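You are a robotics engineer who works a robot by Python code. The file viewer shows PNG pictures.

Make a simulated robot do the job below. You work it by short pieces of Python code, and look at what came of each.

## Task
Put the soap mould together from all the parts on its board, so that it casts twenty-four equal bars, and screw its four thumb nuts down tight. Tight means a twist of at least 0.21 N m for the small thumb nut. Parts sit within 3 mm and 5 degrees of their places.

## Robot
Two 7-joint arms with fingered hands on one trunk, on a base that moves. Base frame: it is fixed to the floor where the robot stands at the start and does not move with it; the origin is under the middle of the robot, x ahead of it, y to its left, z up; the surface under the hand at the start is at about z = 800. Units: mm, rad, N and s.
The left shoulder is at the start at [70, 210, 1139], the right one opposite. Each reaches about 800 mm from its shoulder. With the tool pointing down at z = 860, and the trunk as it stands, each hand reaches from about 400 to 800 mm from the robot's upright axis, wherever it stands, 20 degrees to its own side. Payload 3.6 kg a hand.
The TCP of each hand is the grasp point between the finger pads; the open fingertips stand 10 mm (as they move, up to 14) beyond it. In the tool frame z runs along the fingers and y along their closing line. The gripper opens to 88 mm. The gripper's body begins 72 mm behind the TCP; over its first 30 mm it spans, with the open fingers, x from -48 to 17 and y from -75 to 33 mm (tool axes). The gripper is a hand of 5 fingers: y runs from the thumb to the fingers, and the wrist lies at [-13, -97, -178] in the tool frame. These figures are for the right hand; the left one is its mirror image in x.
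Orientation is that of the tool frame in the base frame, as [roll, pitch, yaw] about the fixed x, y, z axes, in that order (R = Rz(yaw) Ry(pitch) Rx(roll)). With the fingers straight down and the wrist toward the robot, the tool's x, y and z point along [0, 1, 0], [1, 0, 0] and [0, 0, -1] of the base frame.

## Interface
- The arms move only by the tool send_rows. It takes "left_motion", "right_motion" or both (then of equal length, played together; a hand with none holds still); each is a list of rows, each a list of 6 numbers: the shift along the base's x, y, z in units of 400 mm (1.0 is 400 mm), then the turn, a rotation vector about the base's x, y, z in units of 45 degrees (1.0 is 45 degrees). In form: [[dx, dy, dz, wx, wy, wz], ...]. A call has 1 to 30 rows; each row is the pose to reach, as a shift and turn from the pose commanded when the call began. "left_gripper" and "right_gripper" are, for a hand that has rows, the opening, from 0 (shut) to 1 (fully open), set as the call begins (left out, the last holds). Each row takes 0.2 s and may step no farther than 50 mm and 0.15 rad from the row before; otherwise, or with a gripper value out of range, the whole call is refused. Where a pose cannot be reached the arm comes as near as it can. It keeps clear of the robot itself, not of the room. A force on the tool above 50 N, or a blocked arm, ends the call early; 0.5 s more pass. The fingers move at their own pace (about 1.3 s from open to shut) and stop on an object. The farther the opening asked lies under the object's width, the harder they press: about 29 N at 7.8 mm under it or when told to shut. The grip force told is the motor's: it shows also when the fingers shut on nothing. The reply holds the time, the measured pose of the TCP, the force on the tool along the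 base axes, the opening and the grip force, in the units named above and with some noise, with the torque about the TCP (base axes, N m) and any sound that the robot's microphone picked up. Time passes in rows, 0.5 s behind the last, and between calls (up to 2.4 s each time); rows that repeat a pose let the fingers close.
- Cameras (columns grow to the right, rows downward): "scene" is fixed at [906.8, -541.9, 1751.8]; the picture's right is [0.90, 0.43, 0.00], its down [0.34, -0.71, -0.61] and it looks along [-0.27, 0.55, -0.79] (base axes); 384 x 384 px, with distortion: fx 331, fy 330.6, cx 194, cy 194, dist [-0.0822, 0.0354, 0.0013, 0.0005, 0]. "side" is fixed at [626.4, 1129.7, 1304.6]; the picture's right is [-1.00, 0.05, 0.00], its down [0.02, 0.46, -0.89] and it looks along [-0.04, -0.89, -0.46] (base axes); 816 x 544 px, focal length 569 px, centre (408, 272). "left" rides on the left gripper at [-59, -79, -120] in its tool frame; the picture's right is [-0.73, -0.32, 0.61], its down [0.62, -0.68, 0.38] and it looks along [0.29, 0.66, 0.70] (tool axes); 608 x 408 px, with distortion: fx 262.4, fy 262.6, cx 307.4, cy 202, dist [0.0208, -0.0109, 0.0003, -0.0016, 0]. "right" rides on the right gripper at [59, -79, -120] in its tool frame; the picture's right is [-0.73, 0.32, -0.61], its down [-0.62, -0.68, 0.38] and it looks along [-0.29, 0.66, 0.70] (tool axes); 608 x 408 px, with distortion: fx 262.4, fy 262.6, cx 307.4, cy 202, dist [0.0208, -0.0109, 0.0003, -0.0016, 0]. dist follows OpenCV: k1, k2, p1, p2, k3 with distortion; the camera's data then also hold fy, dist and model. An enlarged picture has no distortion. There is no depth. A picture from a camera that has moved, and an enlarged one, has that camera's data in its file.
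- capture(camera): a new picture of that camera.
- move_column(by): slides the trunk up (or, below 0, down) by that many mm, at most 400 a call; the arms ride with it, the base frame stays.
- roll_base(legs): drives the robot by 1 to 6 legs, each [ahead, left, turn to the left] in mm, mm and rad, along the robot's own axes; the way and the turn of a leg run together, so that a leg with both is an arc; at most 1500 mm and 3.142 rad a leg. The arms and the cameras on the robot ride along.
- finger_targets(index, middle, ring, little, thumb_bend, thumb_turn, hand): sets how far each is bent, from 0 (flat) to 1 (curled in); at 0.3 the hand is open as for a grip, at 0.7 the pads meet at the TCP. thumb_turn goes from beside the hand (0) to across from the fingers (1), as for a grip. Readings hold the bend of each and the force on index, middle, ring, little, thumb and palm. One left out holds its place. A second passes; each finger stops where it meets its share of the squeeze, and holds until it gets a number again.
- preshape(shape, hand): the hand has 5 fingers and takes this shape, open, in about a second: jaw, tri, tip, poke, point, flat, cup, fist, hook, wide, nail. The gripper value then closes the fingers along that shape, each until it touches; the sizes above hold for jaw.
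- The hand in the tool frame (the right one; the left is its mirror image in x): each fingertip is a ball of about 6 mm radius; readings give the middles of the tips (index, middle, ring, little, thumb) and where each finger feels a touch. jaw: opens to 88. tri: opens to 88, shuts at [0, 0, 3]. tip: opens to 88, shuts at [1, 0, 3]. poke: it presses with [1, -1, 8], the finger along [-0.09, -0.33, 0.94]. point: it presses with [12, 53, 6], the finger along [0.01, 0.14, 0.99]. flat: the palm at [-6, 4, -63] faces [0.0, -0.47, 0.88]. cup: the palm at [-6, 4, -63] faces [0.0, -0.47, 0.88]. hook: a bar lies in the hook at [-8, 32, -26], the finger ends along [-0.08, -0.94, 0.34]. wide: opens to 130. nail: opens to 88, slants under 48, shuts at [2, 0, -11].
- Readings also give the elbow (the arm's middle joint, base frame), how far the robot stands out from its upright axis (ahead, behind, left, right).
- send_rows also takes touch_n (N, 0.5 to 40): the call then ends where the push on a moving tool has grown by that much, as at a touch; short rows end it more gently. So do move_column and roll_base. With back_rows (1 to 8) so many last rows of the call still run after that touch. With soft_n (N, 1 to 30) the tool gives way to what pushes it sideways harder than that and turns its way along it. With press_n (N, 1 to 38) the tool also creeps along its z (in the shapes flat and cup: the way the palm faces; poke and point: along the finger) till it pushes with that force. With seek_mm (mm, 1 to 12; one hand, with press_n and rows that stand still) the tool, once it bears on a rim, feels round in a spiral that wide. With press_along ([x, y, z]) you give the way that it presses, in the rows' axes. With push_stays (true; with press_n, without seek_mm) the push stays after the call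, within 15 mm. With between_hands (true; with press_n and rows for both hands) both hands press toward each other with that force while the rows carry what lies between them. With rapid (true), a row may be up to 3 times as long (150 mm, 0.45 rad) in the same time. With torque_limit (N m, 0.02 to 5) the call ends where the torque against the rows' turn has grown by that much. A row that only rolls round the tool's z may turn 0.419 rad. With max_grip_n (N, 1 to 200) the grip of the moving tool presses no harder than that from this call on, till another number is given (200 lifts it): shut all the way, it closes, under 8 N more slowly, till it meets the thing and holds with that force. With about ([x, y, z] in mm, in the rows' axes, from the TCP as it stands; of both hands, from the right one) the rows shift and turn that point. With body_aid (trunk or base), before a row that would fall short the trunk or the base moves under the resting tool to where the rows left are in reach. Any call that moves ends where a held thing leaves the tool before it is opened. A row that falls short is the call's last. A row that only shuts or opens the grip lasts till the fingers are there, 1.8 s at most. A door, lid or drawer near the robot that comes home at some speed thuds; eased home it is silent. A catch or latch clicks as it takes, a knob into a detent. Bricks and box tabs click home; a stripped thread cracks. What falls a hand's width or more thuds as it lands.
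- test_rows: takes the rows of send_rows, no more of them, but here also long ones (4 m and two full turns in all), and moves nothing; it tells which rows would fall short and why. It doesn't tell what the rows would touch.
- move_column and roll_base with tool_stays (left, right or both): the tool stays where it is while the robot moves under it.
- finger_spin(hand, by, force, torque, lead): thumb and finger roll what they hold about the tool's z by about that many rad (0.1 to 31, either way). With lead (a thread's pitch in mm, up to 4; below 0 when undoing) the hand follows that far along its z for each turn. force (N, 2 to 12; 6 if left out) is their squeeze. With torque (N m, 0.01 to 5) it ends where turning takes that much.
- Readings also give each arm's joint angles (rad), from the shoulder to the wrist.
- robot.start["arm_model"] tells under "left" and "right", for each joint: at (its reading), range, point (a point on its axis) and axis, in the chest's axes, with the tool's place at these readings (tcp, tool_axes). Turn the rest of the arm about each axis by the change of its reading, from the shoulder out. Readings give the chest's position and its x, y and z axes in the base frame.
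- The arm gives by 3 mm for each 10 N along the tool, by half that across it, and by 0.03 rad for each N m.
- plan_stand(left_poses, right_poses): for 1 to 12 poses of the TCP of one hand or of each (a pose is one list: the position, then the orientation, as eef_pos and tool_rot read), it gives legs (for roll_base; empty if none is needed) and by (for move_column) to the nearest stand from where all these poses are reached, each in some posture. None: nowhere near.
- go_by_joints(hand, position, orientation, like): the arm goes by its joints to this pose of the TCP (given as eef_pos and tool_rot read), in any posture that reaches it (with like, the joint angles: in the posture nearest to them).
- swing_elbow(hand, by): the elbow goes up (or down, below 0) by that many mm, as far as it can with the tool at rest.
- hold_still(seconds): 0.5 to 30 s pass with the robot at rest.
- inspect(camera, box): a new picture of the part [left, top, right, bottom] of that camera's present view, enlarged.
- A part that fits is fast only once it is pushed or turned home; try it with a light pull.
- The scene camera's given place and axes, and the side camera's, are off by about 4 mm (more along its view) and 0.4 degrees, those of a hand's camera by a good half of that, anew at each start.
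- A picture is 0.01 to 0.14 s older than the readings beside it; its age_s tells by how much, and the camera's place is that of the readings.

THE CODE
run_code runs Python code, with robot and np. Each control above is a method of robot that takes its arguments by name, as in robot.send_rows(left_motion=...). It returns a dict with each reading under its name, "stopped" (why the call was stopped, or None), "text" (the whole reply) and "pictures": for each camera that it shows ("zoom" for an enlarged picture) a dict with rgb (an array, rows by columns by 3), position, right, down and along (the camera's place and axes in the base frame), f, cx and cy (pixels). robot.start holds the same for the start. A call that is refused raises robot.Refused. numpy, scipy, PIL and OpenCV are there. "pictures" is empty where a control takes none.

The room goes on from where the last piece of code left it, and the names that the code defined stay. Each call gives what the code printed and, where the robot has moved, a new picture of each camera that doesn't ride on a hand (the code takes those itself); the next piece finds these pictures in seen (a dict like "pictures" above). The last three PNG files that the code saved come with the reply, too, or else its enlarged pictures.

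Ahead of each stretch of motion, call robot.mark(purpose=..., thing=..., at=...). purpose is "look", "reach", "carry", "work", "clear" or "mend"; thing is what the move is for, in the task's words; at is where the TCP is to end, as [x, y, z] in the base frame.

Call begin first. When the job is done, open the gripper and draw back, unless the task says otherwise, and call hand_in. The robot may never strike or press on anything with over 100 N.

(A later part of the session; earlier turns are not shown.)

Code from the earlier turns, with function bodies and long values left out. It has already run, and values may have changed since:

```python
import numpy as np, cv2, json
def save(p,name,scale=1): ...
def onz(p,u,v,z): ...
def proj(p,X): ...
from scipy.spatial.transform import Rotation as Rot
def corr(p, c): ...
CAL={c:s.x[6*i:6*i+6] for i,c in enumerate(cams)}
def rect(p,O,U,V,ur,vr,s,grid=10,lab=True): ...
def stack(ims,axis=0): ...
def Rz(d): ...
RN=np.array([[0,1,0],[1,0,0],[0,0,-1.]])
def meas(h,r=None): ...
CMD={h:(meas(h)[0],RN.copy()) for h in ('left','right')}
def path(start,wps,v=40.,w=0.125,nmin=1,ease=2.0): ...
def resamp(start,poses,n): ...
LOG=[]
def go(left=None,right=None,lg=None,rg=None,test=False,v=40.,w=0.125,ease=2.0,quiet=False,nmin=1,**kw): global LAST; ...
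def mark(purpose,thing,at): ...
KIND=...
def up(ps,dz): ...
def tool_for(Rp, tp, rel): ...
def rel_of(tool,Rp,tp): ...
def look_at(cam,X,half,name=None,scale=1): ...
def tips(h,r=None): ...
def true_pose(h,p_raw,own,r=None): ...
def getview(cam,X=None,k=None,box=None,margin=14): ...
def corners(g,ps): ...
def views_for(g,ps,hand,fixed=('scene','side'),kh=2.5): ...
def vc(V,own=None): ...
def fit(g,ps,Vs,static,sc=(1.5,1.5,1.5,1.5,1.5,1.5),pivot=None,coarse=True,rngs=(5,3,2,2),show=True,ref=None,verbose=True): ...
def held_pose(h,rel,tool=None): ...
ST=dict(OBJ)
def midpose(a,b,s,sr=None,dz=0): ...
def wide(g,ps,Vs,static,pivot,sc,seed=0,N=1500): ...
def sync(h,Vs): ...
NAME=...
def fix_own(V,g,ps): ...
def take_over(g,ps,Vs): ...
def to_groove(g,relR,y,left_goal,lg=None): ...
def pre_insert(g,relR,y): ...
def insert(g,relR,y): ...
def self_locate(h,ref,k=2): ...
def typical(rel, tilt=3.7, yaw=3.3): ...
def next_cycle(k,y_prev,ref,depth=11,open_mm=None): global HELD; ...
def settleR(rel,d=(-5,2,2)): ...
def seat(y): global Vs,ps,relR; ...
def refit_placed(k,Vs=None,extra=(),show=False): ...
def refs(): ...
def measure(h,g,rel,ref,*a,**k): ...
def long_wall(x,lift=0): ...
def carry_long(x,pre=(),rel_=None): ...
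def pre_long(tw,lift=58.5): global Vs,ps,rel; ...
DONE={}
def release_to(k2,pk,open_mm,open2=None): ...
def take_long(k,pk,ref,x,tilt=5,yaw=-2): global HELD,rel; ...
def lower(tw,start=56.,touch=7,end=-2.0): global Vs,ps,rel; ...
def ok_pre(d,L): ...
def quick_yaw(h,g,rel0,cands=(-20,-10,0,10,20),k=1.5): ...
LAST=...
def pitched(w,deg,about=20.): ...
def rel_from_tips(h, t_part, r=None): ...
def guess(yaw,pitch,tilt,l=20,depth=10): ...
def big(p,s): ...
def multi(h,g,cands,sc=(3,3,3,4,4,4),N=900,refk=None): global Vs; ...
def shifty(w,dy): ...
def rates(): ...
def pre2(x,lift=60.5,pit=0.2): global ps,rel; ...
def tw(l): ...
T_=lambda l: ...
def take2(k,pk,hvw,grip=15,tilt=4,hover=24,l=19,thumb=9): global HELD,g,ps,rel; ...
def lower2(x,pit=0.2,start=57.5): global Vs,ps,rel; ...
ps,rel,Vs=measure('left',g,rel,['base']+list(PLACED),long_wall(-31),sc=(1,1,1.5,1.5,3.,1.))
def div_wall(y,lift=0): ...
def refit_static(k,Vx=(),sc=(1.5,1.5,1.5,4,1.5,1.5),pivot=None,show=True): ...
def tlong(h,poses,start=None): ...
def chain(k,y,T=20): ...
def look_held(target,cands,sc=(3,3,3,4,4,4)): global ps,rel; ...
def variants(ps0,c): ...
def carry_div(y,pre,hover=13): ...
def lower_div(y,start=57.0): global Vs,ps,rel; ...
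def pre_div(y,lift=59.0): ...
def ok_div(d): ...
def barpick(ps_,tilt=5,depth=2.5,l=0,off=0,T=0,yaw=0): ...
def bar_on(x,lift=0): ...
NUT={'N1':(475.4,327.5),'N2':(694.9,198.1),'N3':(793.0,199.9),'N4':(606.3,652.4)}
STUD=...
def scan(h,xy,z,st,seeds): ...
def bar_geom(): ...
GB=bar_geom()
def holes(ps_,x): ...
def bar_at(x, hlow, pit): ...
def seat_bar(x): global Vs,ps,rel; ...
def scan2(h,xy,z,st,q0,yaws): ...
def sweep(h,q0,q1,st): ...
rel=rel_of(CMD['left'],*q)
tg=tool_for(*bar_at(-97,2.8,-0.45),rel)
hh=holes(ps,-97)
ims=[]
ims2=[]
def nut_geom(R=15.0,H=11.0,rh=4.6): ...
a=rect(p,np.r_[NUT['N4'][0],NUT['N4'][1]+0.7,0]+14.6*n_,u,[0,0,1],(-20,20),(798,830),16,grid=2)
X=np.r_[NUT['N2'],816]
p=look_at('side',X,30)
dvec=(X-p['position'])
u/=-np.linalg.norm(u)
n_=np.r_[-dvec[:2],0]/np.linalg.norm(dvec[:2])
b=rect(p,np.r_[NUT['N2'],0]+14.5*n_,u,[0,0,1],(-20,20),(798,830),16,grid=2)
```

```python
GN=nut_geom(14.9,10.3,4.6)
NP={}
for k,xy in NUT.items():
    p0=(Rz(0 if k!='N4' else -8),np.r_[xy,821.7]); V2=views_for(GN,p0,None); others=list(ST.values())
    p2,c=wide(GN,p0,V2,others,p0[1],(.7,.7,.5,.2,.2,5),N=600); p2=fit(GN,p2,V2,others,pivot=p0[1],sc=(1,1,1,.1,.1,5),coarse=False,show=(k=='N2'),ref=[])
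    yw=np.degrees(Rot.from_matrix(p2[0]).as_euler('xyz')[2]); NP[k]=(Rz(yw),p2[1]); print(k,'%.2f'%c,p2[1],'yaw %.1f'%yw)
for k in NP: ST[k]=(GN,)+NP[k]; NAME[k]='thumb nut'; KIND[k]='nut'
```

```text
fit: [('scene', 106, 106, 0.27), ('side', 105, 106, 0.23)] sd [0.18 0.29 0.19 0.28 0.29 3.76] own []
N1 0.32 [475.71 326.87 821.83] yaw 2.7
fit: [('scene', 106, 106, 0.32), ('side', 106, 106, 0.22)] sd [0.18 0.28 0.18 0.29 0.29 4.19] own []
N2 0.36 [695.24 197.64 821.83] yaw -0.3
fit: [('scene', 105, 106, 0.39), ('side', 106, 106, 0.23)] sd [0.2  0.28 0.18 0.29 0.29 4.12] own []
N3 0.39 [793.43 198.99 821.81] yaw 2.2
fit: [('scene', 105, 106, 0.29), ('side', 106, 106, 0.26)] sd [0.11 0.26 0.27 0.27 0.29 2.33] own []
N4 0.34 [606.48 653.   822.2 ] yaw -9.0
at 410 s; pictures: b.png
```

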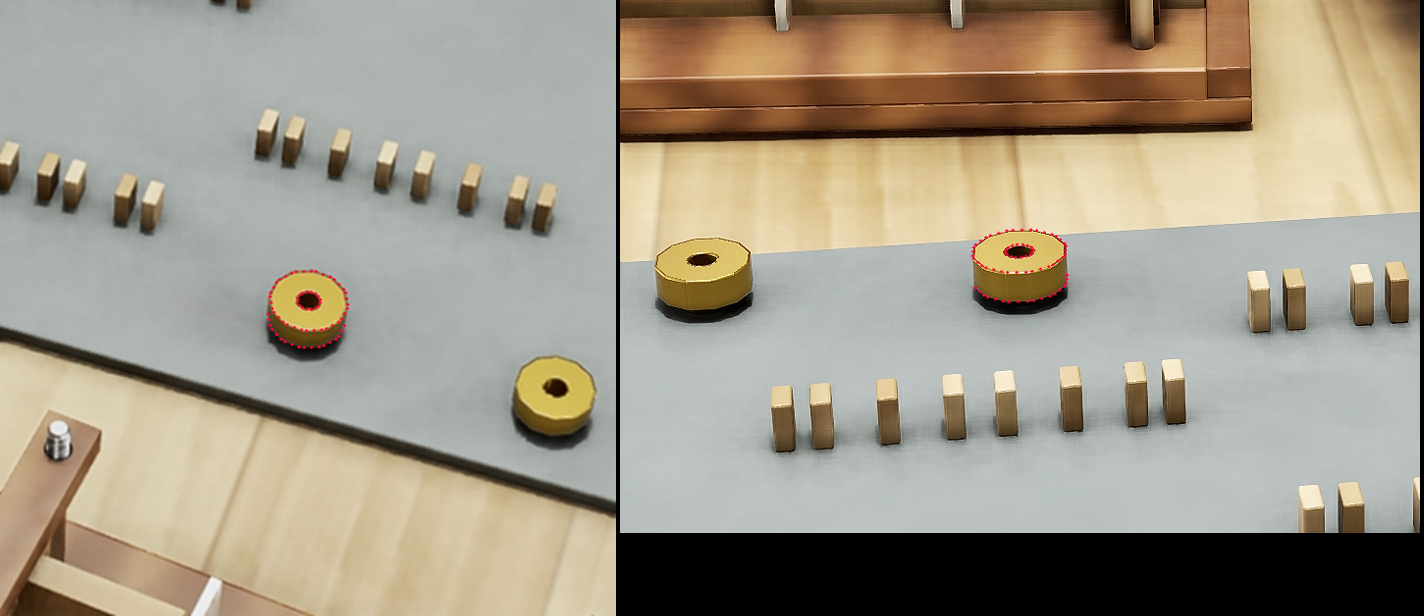

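```python
ST['b2']=(GB,)+ps; DONE['b2']=1
def nutpick(k,psi,dz=0): return NP[k][1]+[0,0,-1.7+dz],Rz(psi)@RN
def studpose(s,psi,z): return np.r_[STUD[s],z],Rz(psi)@RN
pL=nutpick('N4',21); pR=nutpick('N2',59.7)
c0=CMD['left']; cr=CMD['right']; a=up(c0,55); hl=up(pL,42); hr=up(pR,42)
m1=midpose(a,hl,0.4,0.4); m1=(np.r_[m1[0][0]+10,m1[0][1],a[0][2]+3],m1[1])
wl=[up(c0,16)+(14,),a,m1,up(hl,22),hl+(22,)]
mr=(np.array([650,-40,965.]),Rz(48)@RN); wr=[(cr[0]+[5,25,0],cr[1],10),mr,(hr[0]+[-12,-45,45],hr[1]),hr+(22,)]
A=path(c0,wl); B=path(cr,wr); n=max(len(A),len(B)); A=resamp(c0,A,n); B=resamp(cr,B,n); print(n,[int(np.linalg.norm(x[0]-y[0])) for x,y in zip(A,B)])
r=go(left=wl,right=wr,test=True)
print('left chain'); tlong('left',[a,m1,hl,pL,up(pL,100),studpose('S1',0,945),studpose('S1',0,900),studpose('S1',-60,900)])
print('right chain'); tlong('right',[mr,hr,pR,up(pR,120),studpose('S3',35,945),studpose('S3',35,900),studpose('S3',-10,900)])
print('right N3'); 
for psi in (32.2,62.2):
    p3=nutpick('N3',psi); tlong('right',[mr,up(p3,100),p3,up(p3,100),studpose('S4',20,945),studpose('S4',20,900)])
print('left N1')
for psi in (-57.3,-87.3):
    p1=nutpick('N1',psi); tlong('left',[a,studpose('S1',-30,945),(p1[0]+[60,-40,70],p1[1]),up(p1,40),p1,up(p1,25),(p1[0]+[90,-40,90],p1[1]),studpose('S2',-10,945),studpose('S2',-10,900)])
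```

```text
26 [278, 268, 259, 268, 283, 291, 296, 302, 308, 314, 320, 326, 333, 339, 346, 354, 362, 370, 379, 387, 400, 421, 446, 464, 466, 463]
26 rows; every row is in reach
left fingertips at the last pose, as now bent (base frame): [[622.0, 649.0, 857.0], [618.0, 663.0, 858.0], [598.0, 671.0, 916.0], [594.0, 680.0, 920.0], [595.0, 647.0, 858.0]]
right fingertips at the last pose, as now bent (base frame): [[699.0, 219.0, 859.0], [711.0, 211.0, 859.0], [711.0, 182.0, 910.0], [718.0, 177.0, 915.0], [685.0, 180.0, 860.0]]
left chain
every row is in reach
left fingertips at the last pose, as now bent (base frame): [[660.0, 31.0, 894.0], [674.0, 38.0, 895.0], [678.0, 59.0, 953.0], [686.0, 64.0, 957.0], [654.0, 58.0, 895.0]]
right chain
right hand would fall short: row 1, 2, 3, 4, 5 (row 1: the arm would meet the other arm; short by 147.0 mm and 0.157 rad; another posture of the arm reaches the last pose; with body_aid the robot looks for a place from which the rows are in reach)
right fingertips at the last pose, as now bent (base frame): [[682.0, -374.0, 897.0], [678.0, -389.0, 897.0], [652.0, -398.0, 948.0], [649.0, -407.0, 953.0], [640.0, -375.0, 898.0]]
right N3
right hand would fall short: row 1, 2, 3, 4, 5 (row 1: the arm would meet the other arm; short by 147.0 mm and 0.157 rad; another posture of the arm reaches the last pose; with body_aid the robot looks for a place from which the rows are in reach)
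right fingertips at the last pose, as now bent (base frame): [[871.0, -364.0, 897.0], [875.0, -378.0, 897.0], [857.0, -400.0, 948.0], [859.0, -409.0, 953.0], [835.0, -386.0, 898.0]]
right hand would fall short: row 1, 2, 3, 4, 5 (row 1: the arm would meet the other arm; short by 147.0 mm and 0.157 rad; another posture of the arm reaches the last pose; with body_aid the robot looks for a place from which the rows are in reach)
right fingertips at the last pose, as now bent (base frame): [[871.0, -364.0, 897.0], [875.0, -378.0, 897.0], [857.0, -400.0, 948.0], [859.0, -409.0, 953.0], [835.0, -386.0, 898.0]]
left N1
every row is in reach
left fingertips at the last pose, as now bent (base frame): [[865.0, 35.0, 894.0], [869.0, 50.0, 895.0], [855.0, 66.0, 953.0], [857.0, 76.0, 957.0], [841.0, 48.0, 895.0]]
every row is in reach
left fingertips at the last pose, as now bent (base frame): [[865.0, 35.0, 894.0], [869.0, 50.0, 895.0], [855.0, 66.0, 953.0], [857.0, 76.0, 957.0], [841.0, 48.0, 895.0]]
at 410 s; pictures: scene, side
```

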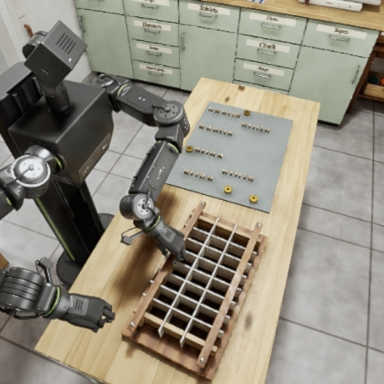

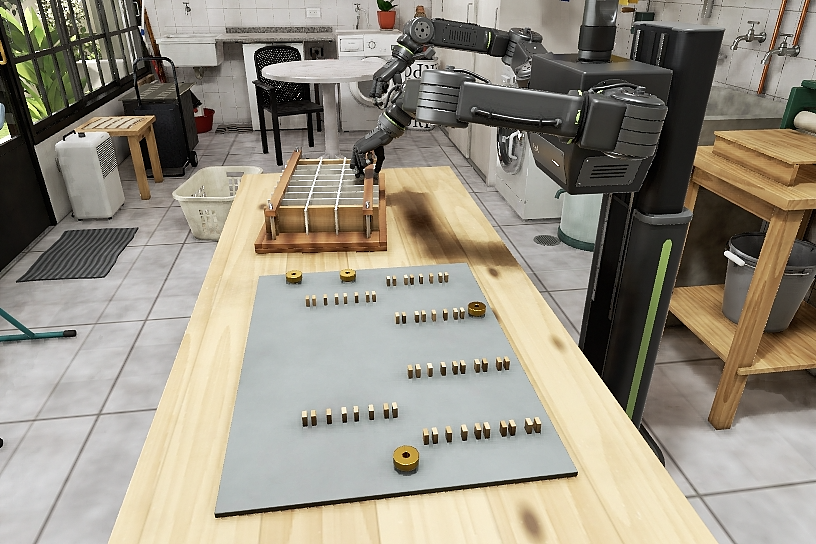

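```python
mark('clear',NAME['b2'],a[0]); go(left=[c0],lg=27/88,quiet=True)
mark('reach','thumb nut',pL[0]); r=go(left=wl,right=wr)
assert not r['stopped']
keep=dict(CMD)
r=robot.preshape(shape='tip',hand='left'); r=robot.preshape(shape='tip',hand='right'); LAST=r; LOG.append(r)
print(r['text'][:1500])
for h,k in (('left','N4'),('right','N2')):
    V=self_locate(h,[k]+(['N3'] if h=='right' else []),k=2.5)
    if h=='left':
        import shutil; shutil.copy('c.png','a.png')
```

```text
26 rows
t=418.9 stopped=None
  > left joints allow a turn about the tool's z of: [0.873, -1.745]
  > right joints allow a turn about the tool's z of: [1.396, -1.047]
   left [608.9 651.4 861.2] dev [ 2.42 -1.6  -1.3 ] [0.07 0.13 0.21] F [-0.4 -0.3 -0.8] M [-0.03 -0.01  0.  ] w 28.3 grip 0.0 [0.1 0.  0.  0.  0.  0. ] q [ 1.91  1.48 -2.11  1.31  1.57 -0.74  0.14]
   right [695.7 197.6 863.1] dev [ 0.46 -0.04  0.97] [-0.03  0.02 -0.1 ] F [ 0.1  1.  -0.8] M [ 0.02  0.01 -0.03] w 26.8 grip 0.1 [0.1 0.  0.  0.  0.  0.1] q [ 1.38  0.06 -1.46  1.31  1.15 -1.    0.35]
time_s: 420.8
left_eef_pos: [608.8, 651.5, 861.2]
left_tool_rot: [-3.14, -0.002, 1.941]
left_force: [0.2, 0.5, 0.0]
left_wrist_torque: [0.0, 0.02, 0.01]
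left_width: 84.1
left_finger_force: 0.0
left_shape: tip
left_bend: [0.32, 0.93, 0.95, 0.96, 0.33, 0.98]
left_finger forces: [0.0, 0.0, 0.0, 0.0, 0.1, 0.0]
left_fingertips: [[0.1, 45.6, 2.9], [7.6, -2.8, -39.8], [21.3, -6.3, -46.9], [31.2, -6.7, -51.5], [0.3, -50.4, 0.6]]
left_joint angles: [1.908, 1.477, -2.112, 1.309, 1.569, -0.737, 0.134]
left_elbow: [244.2, 515.9, 1095.1]
right_eef_pos: [695.5, 197.4, 863.0]
right_tool_rot: [-3.141, 0.0, 2.611]
right_force: [-0.1, -0.9, -0.3]
right_wrist_torque: [0.01, 0.01, -0.02]
right_width: 88.3
right_finger_force: 0.0
right_shape: tip
right_bend: [0.31, 0.91, 0.95, 0.96, 0.33, 0.97]
right_finger forces: [0.0, 0.1, 0.0, 0.1, 0.0, 0.0]
right_fingertips: [[1.0, 49.3, 1.7], [-7.2, -3.0, -36.9], [-21.6, -5.9, -47.9], [-29.3, -6.4, -51.4], [-0.5, -49.0, 2.2]]
right_joint angles: [1.379, 0.063, -1.457, 1.316, 1.152, -1.0, 0.346]
right_elbow: [557.0, -168.5, 1035.8]
trunk travel left (down, up): [-624.0, 316.0]
robot x, y, heading: [166.6, -7.8, 0.094]
stands out: [598.0, 267.0, 667.0, 269.0]
chest position: [170.2, -2.2, 1089.9]
chest axes: [[0.9956, 0.0936, -0.0028], [-0.0936, 0.9956, -0.0022], [0.0025, 0.0024, 1.0]]
own left [-0.05  1.01 -0.06 -0.06 -0.02  0.04] cmd shift [ 1.27 -1.05 -1.61]
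own right [ 0.97  0.2   0.99 -0.02  0.07 -0.01] cmd shift [ 1.79 -0.16  0.78]
at 421 s; pictures: scene, side, a.png, c.png
```

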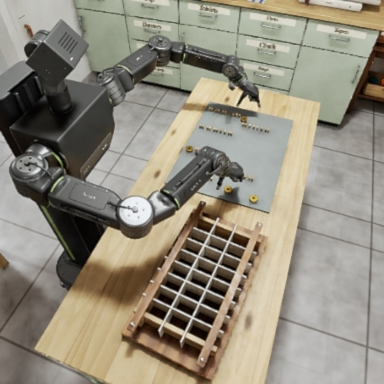

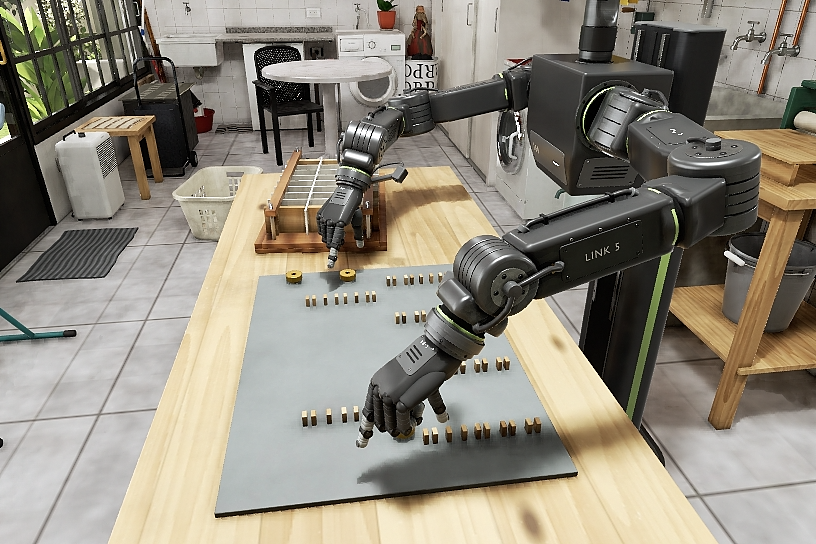

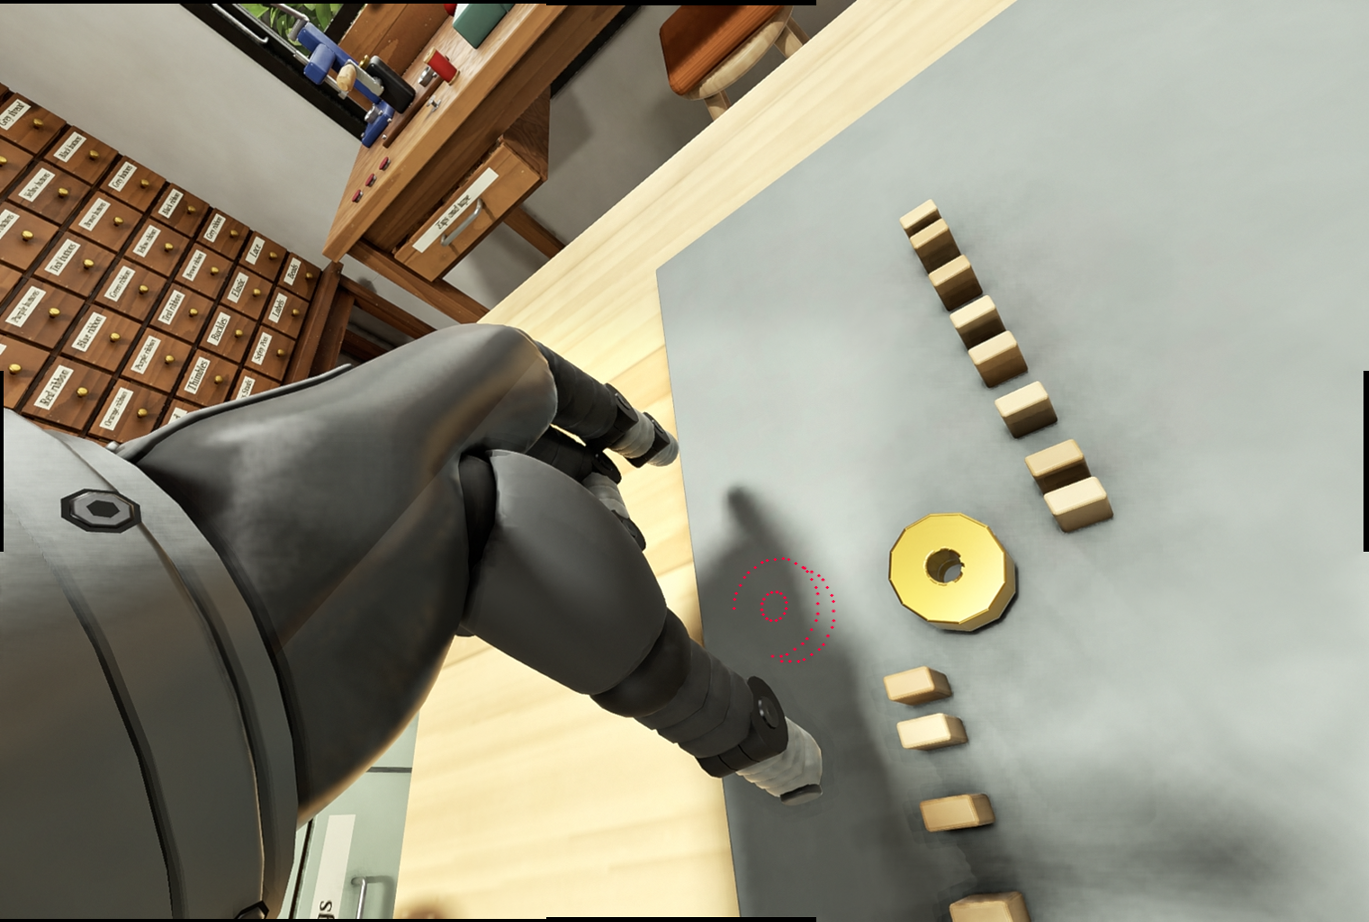

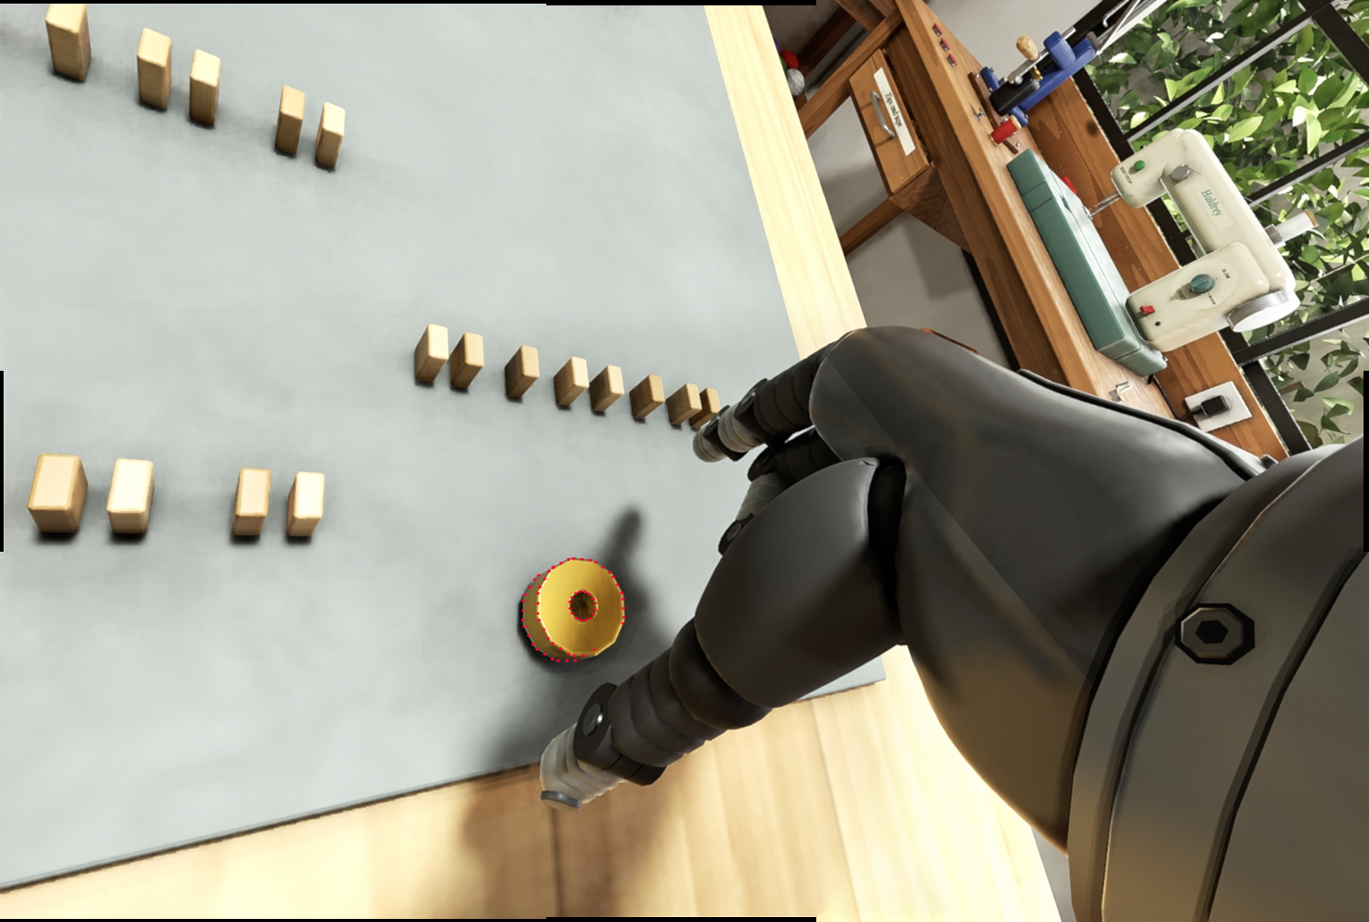

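```python
for r_ in LOG[-3:]:
    print(r_['time_s'],r_['stopped'],[l for l in r_['text'].split('\n') if 'sound' in l.lower() or 'heard' in l.lower() or 'micro' in l.lower()],r_['left_force'])
pl=corr(robot.capture(camera='left')['pictures']['left'],CAL['left'])
Vl=getview('left',box=[0,0,608,408],k=2.5); pv=vc(Vl); s=pv['rgb'].shape[1]/1369
X=onz(pv,946*s,566*s,822); print('hand camera:',X)
a=look_at('scene',[606,620,815],90); b=look_at('side',[606,620,815],80)
save(a,'a.png',2.2); save(b,'b.png',1.2)
```

```text
412.2 None [] [0.3, -0.2, 0.1]
418.9 None [] [-0.4, -0.3, -0.8]
420.8 None [] [0.2, 0.5, 0.0]
hand camera: [607.61 601.7  822.  ]
at 421 s; pictures: a.png, b.png
```

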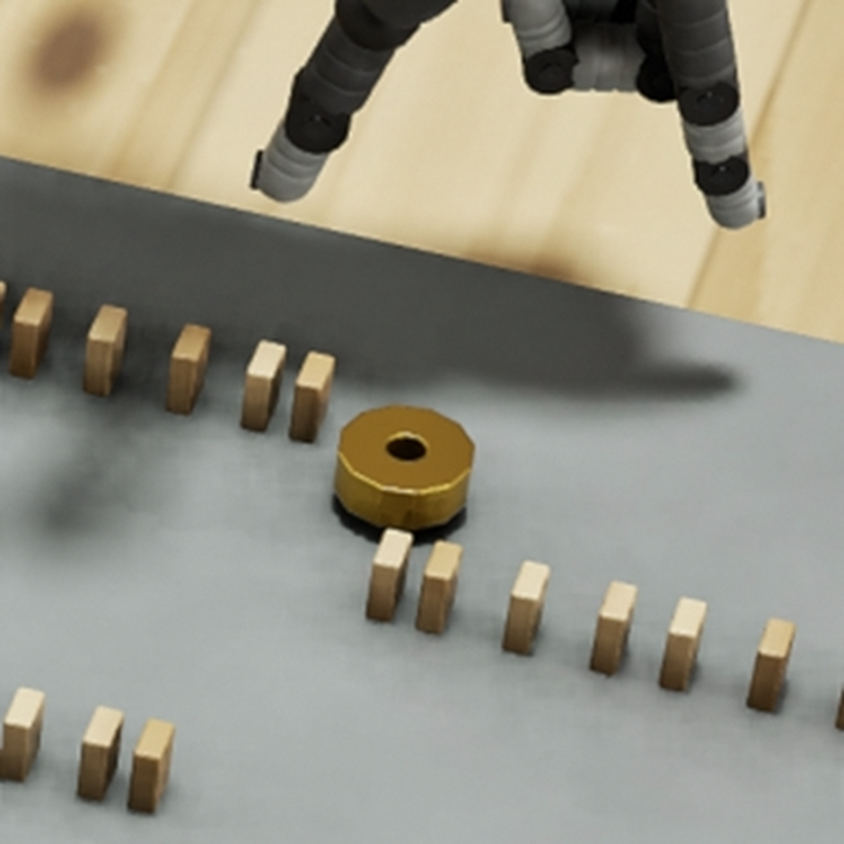

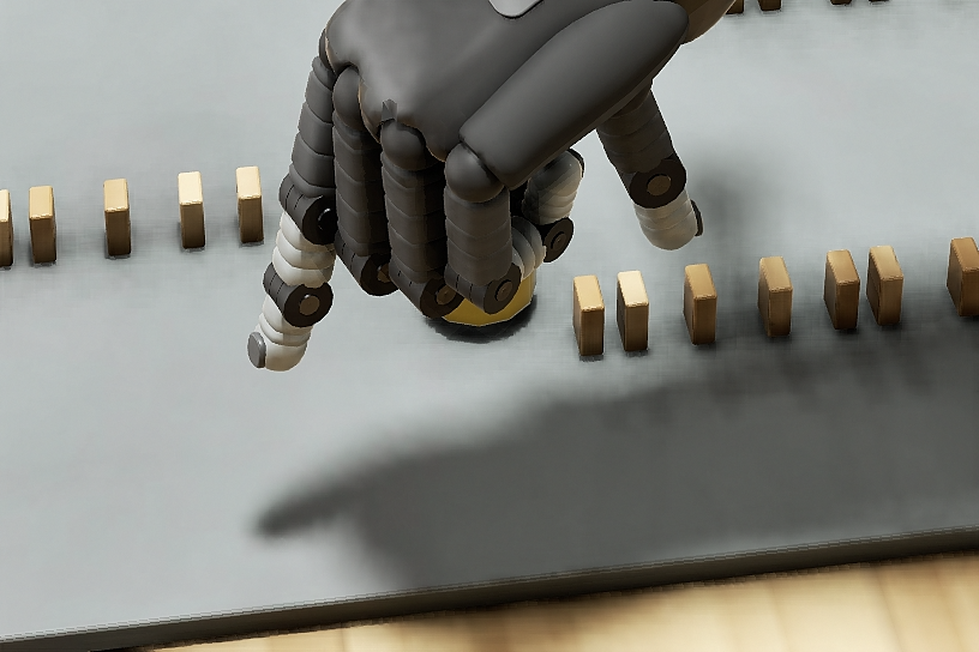

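```python
def fit_nut(k,p0,hand=None,fixed=('scene','side'),sc=(1,1,.5,.2,.2,8),refs=(),show=True):
    V2=[]
    if hand:
        pc=corr(robot.capture(camera=hand)['pictures'][hand],CAL[hand]); uv=proj(pc,p0[1]-[0,0,5])[0]
        V2.append(getview(hand,box=[float(max(0,uv[0]-75)),float(max(0,uv[1]-50)),float(min(608,uv[0]+75)),float(min(408,uv[1]+50))],k=4))
    V2+=[getview(c,corners(GN,p0),k=6,margin=20) for c in fixed]; others=[v for kk,v in ST.items() if kk!=k]
    best=None
    for y0 in (0,10,-10):
        q,c=wide(GN,(p0[0]@Rz(y0),p0[1]),V2,others,p0[1],sc,N=500)
        if best is None or c<best[0]: best=(c,q)
    q=fit(GN,best[1],V2,others,pivot=best[1][1],sc=(1,1,1,sc[3]/2,sc[4]/2,5),coarse=False,show=show,ref=[ST[x] for x in refs])
    print(k,'cost %.2f'%best[0],q[1],np.degrees(Rot.from_matrix(q[0]).as_euler('xyz'))); return q,V2
for k in ('N1','N3','N2'):
    q,_=fit_nut(k,NP[k],None,sc=(.7,.7,.3,.1,.1,2),show=False)
q,V2=fit_nut('N4',(Rz(0),np.array([607.6,601.7,822.0])),'left',fixed=('scene',))
for u,v in ((910,681),(925,728),(1076,494),(1056,457)): print(onz(pv,u*s,v*s,821))
save(rect(pv,[607.6,601.7,821.5],[1,0,0],[0,1,0],(-60,60),(-55,45),8),'c.png')
```

```text
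fit: [('scene', 106, 106, 0.31)] sd [1.02 1.94 2.08 0.15 0.15 7.88] own []
N1 cost 0.41 [475.92 326.63 822.08] [ 0.02 -0.    3.13]
fit: [('scene', 106, 106, 0.38), ('side', 106, 106, 0.24)] sd [0.18 0.28 0.18 0.15 0.15 4.12] own []
N3 cost 0.33 [793.45 198.96 821.79] [0.   0.02 1.97]
fit: [('scene', 103, 106, 0.42), ('side', 106, 106, 0.7)] sd [0.21 0.3  0.2  0.15 0.15 4.63] own []
N2 cost 0.42 [694.99 197.98 821.57] [ 0.05 -0.    0.75]
fit: [('left', 102, 105, 0.4), ('scene', 108, 108, 0.34)] sd [0.41 0.73 0.64 0.29 0.29 1.64] own [array([-0.03, -0.19,  0.16,  0.01,  0.  , -0.  ])]
N4 cost 0.36 [608.05 602.25 821.76] [  0.21  -0.02 -14.82]
[581.72 617.41 821.  ]
[570.87 616.24 821.  ]
[617.64 568.9  821.  ]
[628.27 569.84 821.  ]
at 421 s; pictures: a.png, b.png, c.png
```

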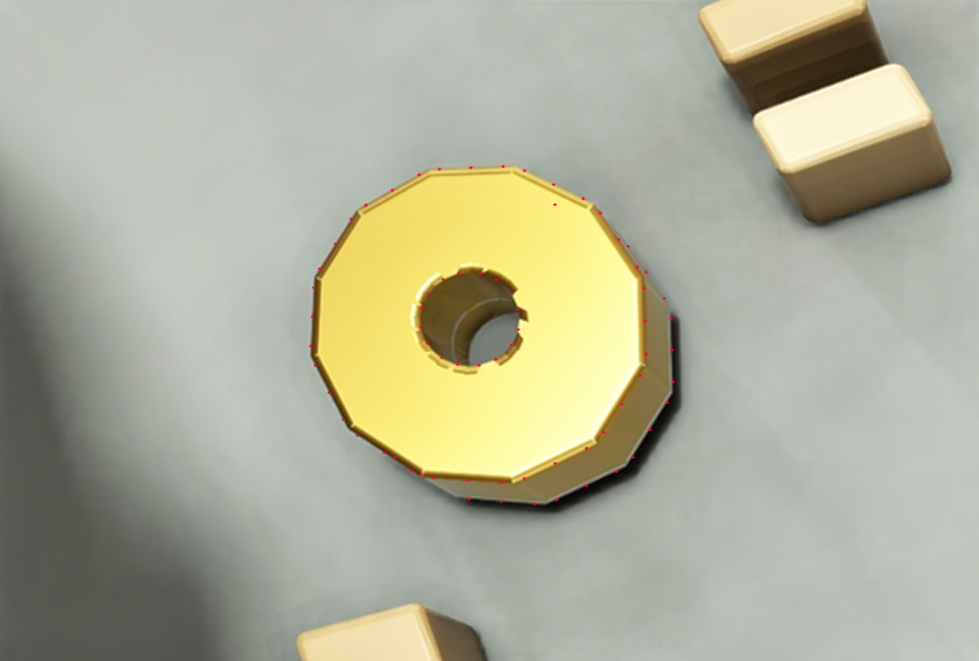

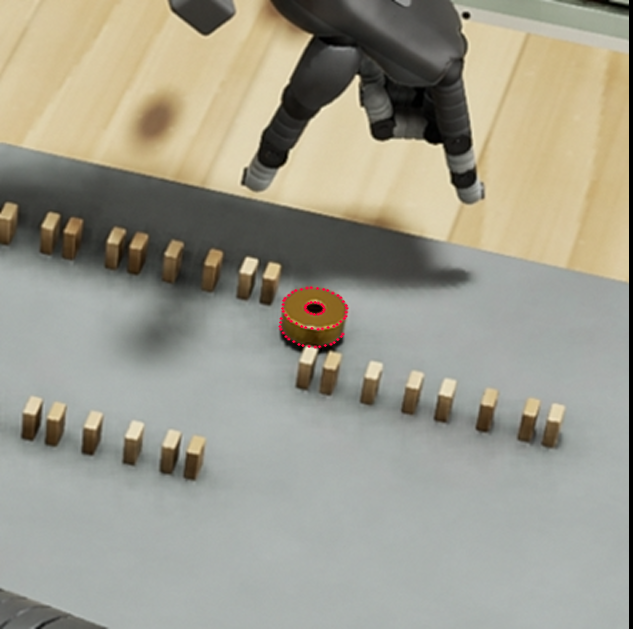

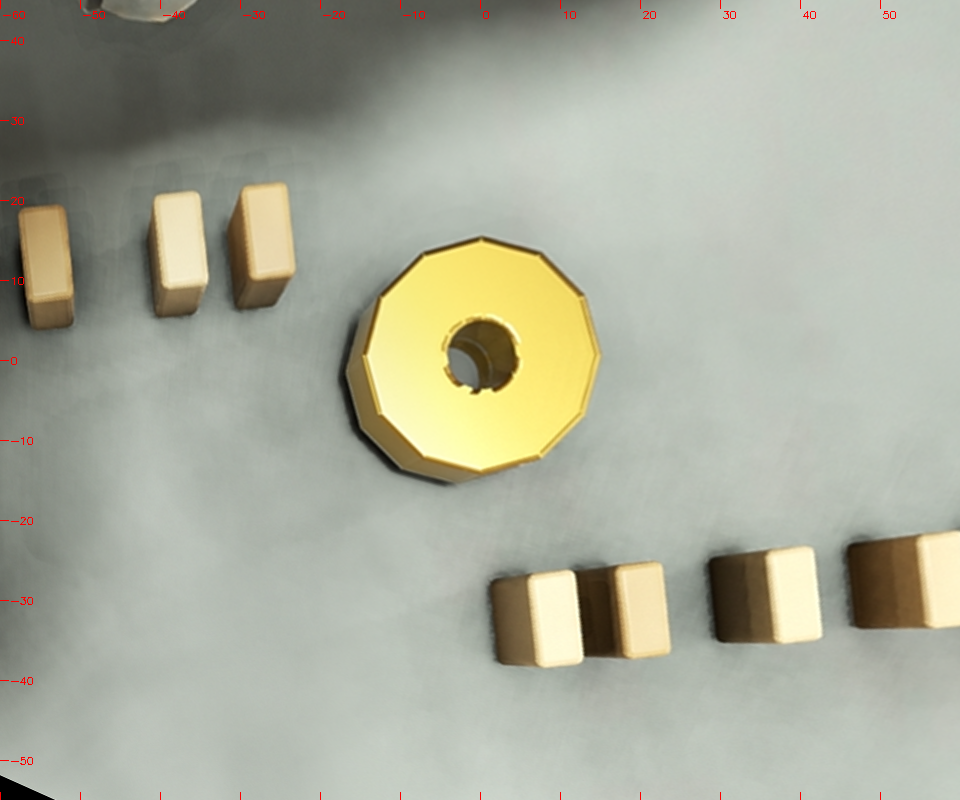

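```python
NP['N4']=(Rz(-14.8),np.r_[q[1][:2],821.9]); ST['N4']=(GN,)+NP['N4']; sync('left',V2)
def nutpick(k,psi,dz=0): R_=Rz(psi)@RN; return NP[k][1]+[0,0,-1.7+dz]+R_@[0,0.8,0],R_
pL=nutpick('N4',45.2); pR=nutpick('N2',59.7)
wl=[up(pL,26)+(16,),pL+(7,)]; wr=[up(pR,26)+(5,),pR+(7,)]
r=go(left=wl,right=wr,w=0.11,ease=1.5,test=True); assert 'every row' in r['text']
mark('reach','thumb nut',pL[0]); r=go(left=wl,right=wr,lg=41/88,rg=41/88,w=0.11,ease=1.5)
for h,k in (('left','N4'),('right','N2')):
    print(h,np.array(r[h+'_fingertips'])[[0,4]].tolist(),'tips about the nut',((tips(h)-NP[k][1])@CMD[h][1])[[0,4]].round(1).tolist())
save(look_at('left',NP['N4'][1],38),'a.png',1.3); save(look_at('right',NP['N2'][1],38),'b.png',1.3)
```

```text
10 rows; every row is in reach
left fingertips at the last pose, as now bent (base frame): [[641.0, 636.0, 817.0], [601.0, 607.0, 860.0], [589.0, 614.0, 867.0], [581.0, 621.0, 872.0], [573.0, 568.0, 819.0]]
right fingertips at the last pose, as now bent (base frame): [[718.0, 242.0, 818.0], [700.0, 192.0, 857.0], [710.0, 183.0, 867.0], [717.0, 178.0, 872.0], [669.0, 155.0, 818.0]]
10 rows
t=423.3 stopped=None
  > left joints allow a turn about the tool's z of: [1.745, -1.396]
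  > right joints allow a turn about the tool's z of: [1.396, -1.047]
   left [608.4 601.4 820. ] dev [-0.21 -1.42 -0.2 ] [ 0.15  0.02 -0.21] F [ 0.4  0.  -0.1] M [-0.01 -0.02  0.  ] w 40.0 grip 0.1 [0.1 0.1 0.1 0.  0.1 0.1] q [ 1.82  1.46 -2.13  1.58  0.99 -0.87  1.12]
   right [695.8 199.8 821.1] dev [0.15 1.47 0.97] [ 0.06  0.03 -0.1 ] F [ 0.5 -0.4  0.8] M [-0.01 -0.01  0.  ] w 41.3 grip 0.0 [0.  0.  0.  0.  0.1 0.1] q [ 1.31  0.05 -1.49  1.28  1.1  -0.94  0.34]
left [[-0.3, 26.1, 4.0], [-0.1, -26.4, 2.9]] tips about the nut [[-1.2, 25.7, 5.9], [-0.8, -26.8, 4.8]]
right [[0.4, 26.7, 2.5], [0.3, -27.0, 1.8]] tips about the nut [[1.0, 28.8, 3.2], [1.0, -24.9, 2.5]]
at 423 s; pictures: scene, side, a.png, b.png
```

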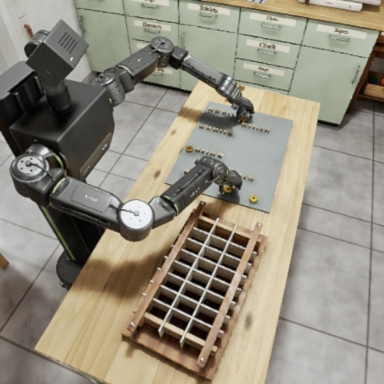

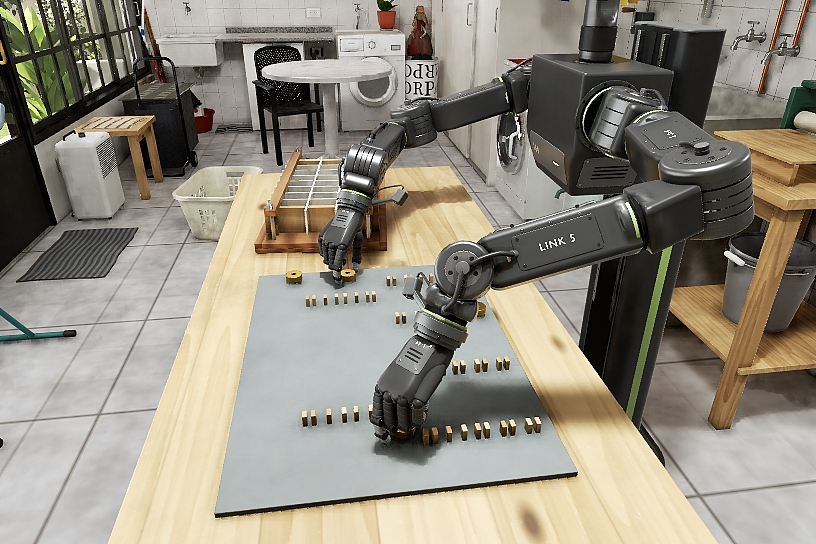

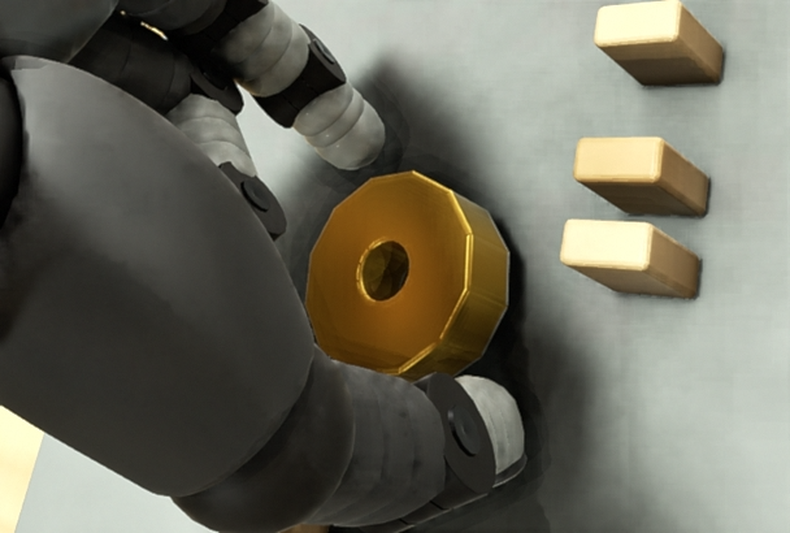

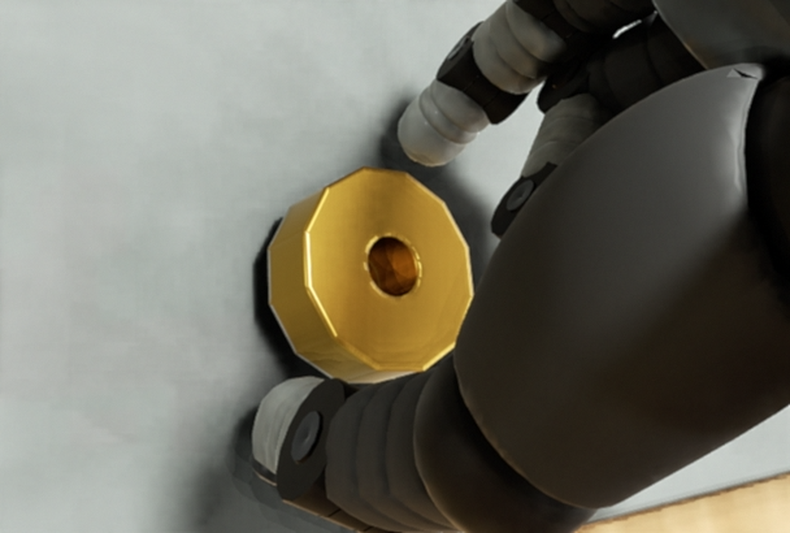

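```python
def nut_caps(h):
    p,Rm=meas(h); s=1 if h=='right' else -1; T=lambda v:p+Rm@(np.array(v,float)*[s,1,1]); t=np.array(LAST[h+'_fingertips'])*[s,1,1]
    C=[(T(t[0]),T(t[0]+[2,12,-14]),7.),(T(t[0]+[2,12,-14]),T([8,30,-50]),8.),(T(t[4]),T(t[4]+[0,-4,-16]),7.),(T(t[4]+[0,-4,-16]),T([3,-33,-50]),8.5),(T([3,-33,-55]),T([3,-32,-85]),16.),(T([0,8,-80]),T([0,-45,-115]),24.),(T([-30,5,-80]),T([-25,-45,-115]),24.),(T([-13,-55,-125]),T([-13,-97,-178]),42.),(T([8,30,-50]),T([8,15,-80]),10.)]
    for x in (-7,-21,-32): C+=[(T([x,22,-24]),T([x,18,-75]),9.),(T([x,22,-24]),T([x,0,-32]),8.)]
    return C+[(T([-13,-97,-178]),np.array(LAST[h+'_elbow'],float),50.),(T([59,-79,-120]),T([59,-85,-128]),24.)]
def nut_views(h,p0,fixed=('scene','side')):
    pc=corr(robot.capture(camera=h)['pictures'][h],CAL[h]); uv=proj(pc,p0[1]-[0,0,5])[0]
    V=[getview(h,box=[float(max(0,uv[0]-75)),float(max(0,uv[1]-50)),float(min(608,uv[0]+75)),float(min(408,uv[1]+50))],k=4)]
    V[0]['caps']=nut_caps(h)[:-2]
    for c in fixed:
        v=getview(c,corners(GN,p0),k=6,margin=20); v['caps']=nut_caps('left')+nut_caps('right'); V.append(v)
    return V
def nut_in_hand(h,p0,k,sc=(1,1,1,3,3,8),fixed=(),show=True):
    V=nut_views(h,p0,fixed); others=[v for kk,v in ST.items() if kk!=k]; best=None
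    for y0 in (0,12,-12):
        q,c=wide(GN,(p0[0]@Rz(y0),p0[1]),V[:1],others,p0[1]-[0,0,5],sc,N=500)
        if best is None or c<best[0]: best=(c,q)
    q=fit(GN,best[1],V,others,pivot=best[1][1],sc=(1,1,1,sc[3]/2,sc[4]/2,5),coarse=False,show=show,ref=[],rngs=(4,3,2,2))
    tp=true_pose(h,V[0]['p'],V[0]['own']); rl=rel_of(tp,*q)
    print(h,'cost %.2f'%best[0],'world',q[1],np.degrees(Rot.from_matrix(q[0]).as_euler('xyz')),'in tool',rl[1]); return q,rl,V
for h,k in (('left','N4'),('right','N2')): q,rl,V=nut_in_hand(h,NP[k],k,sc=(1,1,1,.2,.2,2))
```

```text
fit: [('left', 74, 74, 0.3)] sd [0.86 0.96 1.08 0.29 0.29 2.39] own [array([ 0., -0., -0.,  0., -0.,  0.])]
left cost 0.12 world [607.13 602.81 823.36] [ -0.08  -0.03 -15.34] in tool [ 1.89  0.1  -3.34]
fit: [('right', 74, 75, 0.42)] sd [0.94 0.88 1.09 0.29 0.29 2.35] own [array([-0.  ,  0.  ,  0.  ,  0.  ,  0.01, -0.  ])]
right cost 0.09 world [694.45 197.41 822.94] [-0.02  0.13  0.44] in tool [-0.04 -2.75 -1.83]
at 423 s; pictures: a.png
```

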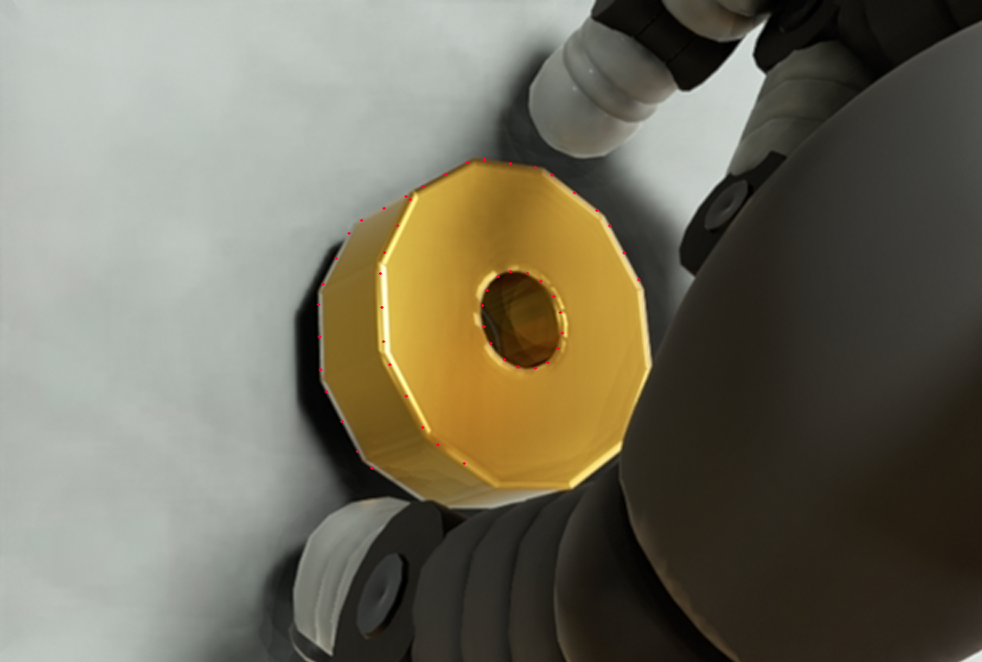

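```python
GN=nut_geom(15.0,10.3,4.6)
for k in NP: ST[k]=(GN,)+NP[k]
cl,cr=CMD['left'],CMD['right']
tl=(cl[0]+cl[1]@[2.0,0.6,-0.6],cl[1]); tr=(cr[0]+cr[1]@[-0.5,-1.8,1.1],cr[1])
r=go(left=[tl],right=[tr],ease=0,quiet=True)
r=go(left=[tl],right=[tr],lg=0,rg=0,max_grip_n=10,nmin=2)
RELN={}
for h,k in (('left','N4'),('right','N2')):
    print(h,np.array(r[h+'_fingertips'])[[0,4]].tolist(),r.get(h+'_touch'))
    q,rl,V=nut_in_hand(h,NP[k],k,sc=(1.5,1.5,1,1,1,4)); RELN[h]=rl
    if h=='left': shutil.copy('a.png','b.png')
```

```text
2 rows
t=425.9 stopped=None
  > left joints allow a turn about the tool's z of: [1.745, -1.396]
  > right joints allow a turn about the tool's z of: [1.396, -1.047]
   left [609.2 604.3 821.9] dev [ 1.58 -0.35  1.1 ] [ 0.15  0.02 -0.21] F [-0.2  0.8 -0.1] M [ 0.05  0.01 -0.01] w 24.8 grip 10.0 [8.8 0.  0.  0.1 8.9 0.1] q [ 1.82  1.46 -2.13  1.58  0.99 -0.87  1.11]
   right [694.1 198.4 819.3] dev [-1.07  1.87  0.27] [ 0.06  0.03 -0.16] F [0.4 0.2 0.1] M [-0.01 -0.02 -0.01] w 24.8 grip 10.6 [8.4 0.1 0.  0.  8.6 0. ] q [ 1.3   0.06 -1.49  1.29  1.09 -0.94  0.34]
left [[-1.1, 18.1, 3.8], [-0.3, -17.9, 1.7]] [[0.1, 14.3, 2.8], None, None, None, [-0.7, -14.0, 2.0]]
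fit: [('left', 60, 60, 0.28)] sd [0.88 1.08 1.26 0.87 1.22 2.62] own [array([ 0.,  0.,  0.,  0., -0., -0.])]
left cost 0.09 world [609.96 605.31 821.66] [  0.15   0.83 -13.67] in tool [0.18 1.24 0.24]
right [[1.2, 17.5, 2.8], [-0.1, -17.8, 2.0]] [[1.1, 14.6, 3.5], None, None, None, [-0.1, -14.2, 2.3]]
fit: [('right', 61, 63, 0.35)] sd [1.04 0.92 1.27 1.1  0.81 2.69] own [array([-0.,  0.,  0.,  0.,  0.,  0.])]
right cost 0.11 world [695.19 197.19 822.34] [-0.8   0.88  2.45] in tool [-1.55 -0.49 -3.04]
at 426 s; pictures: scene, side, b.png, a.png
```

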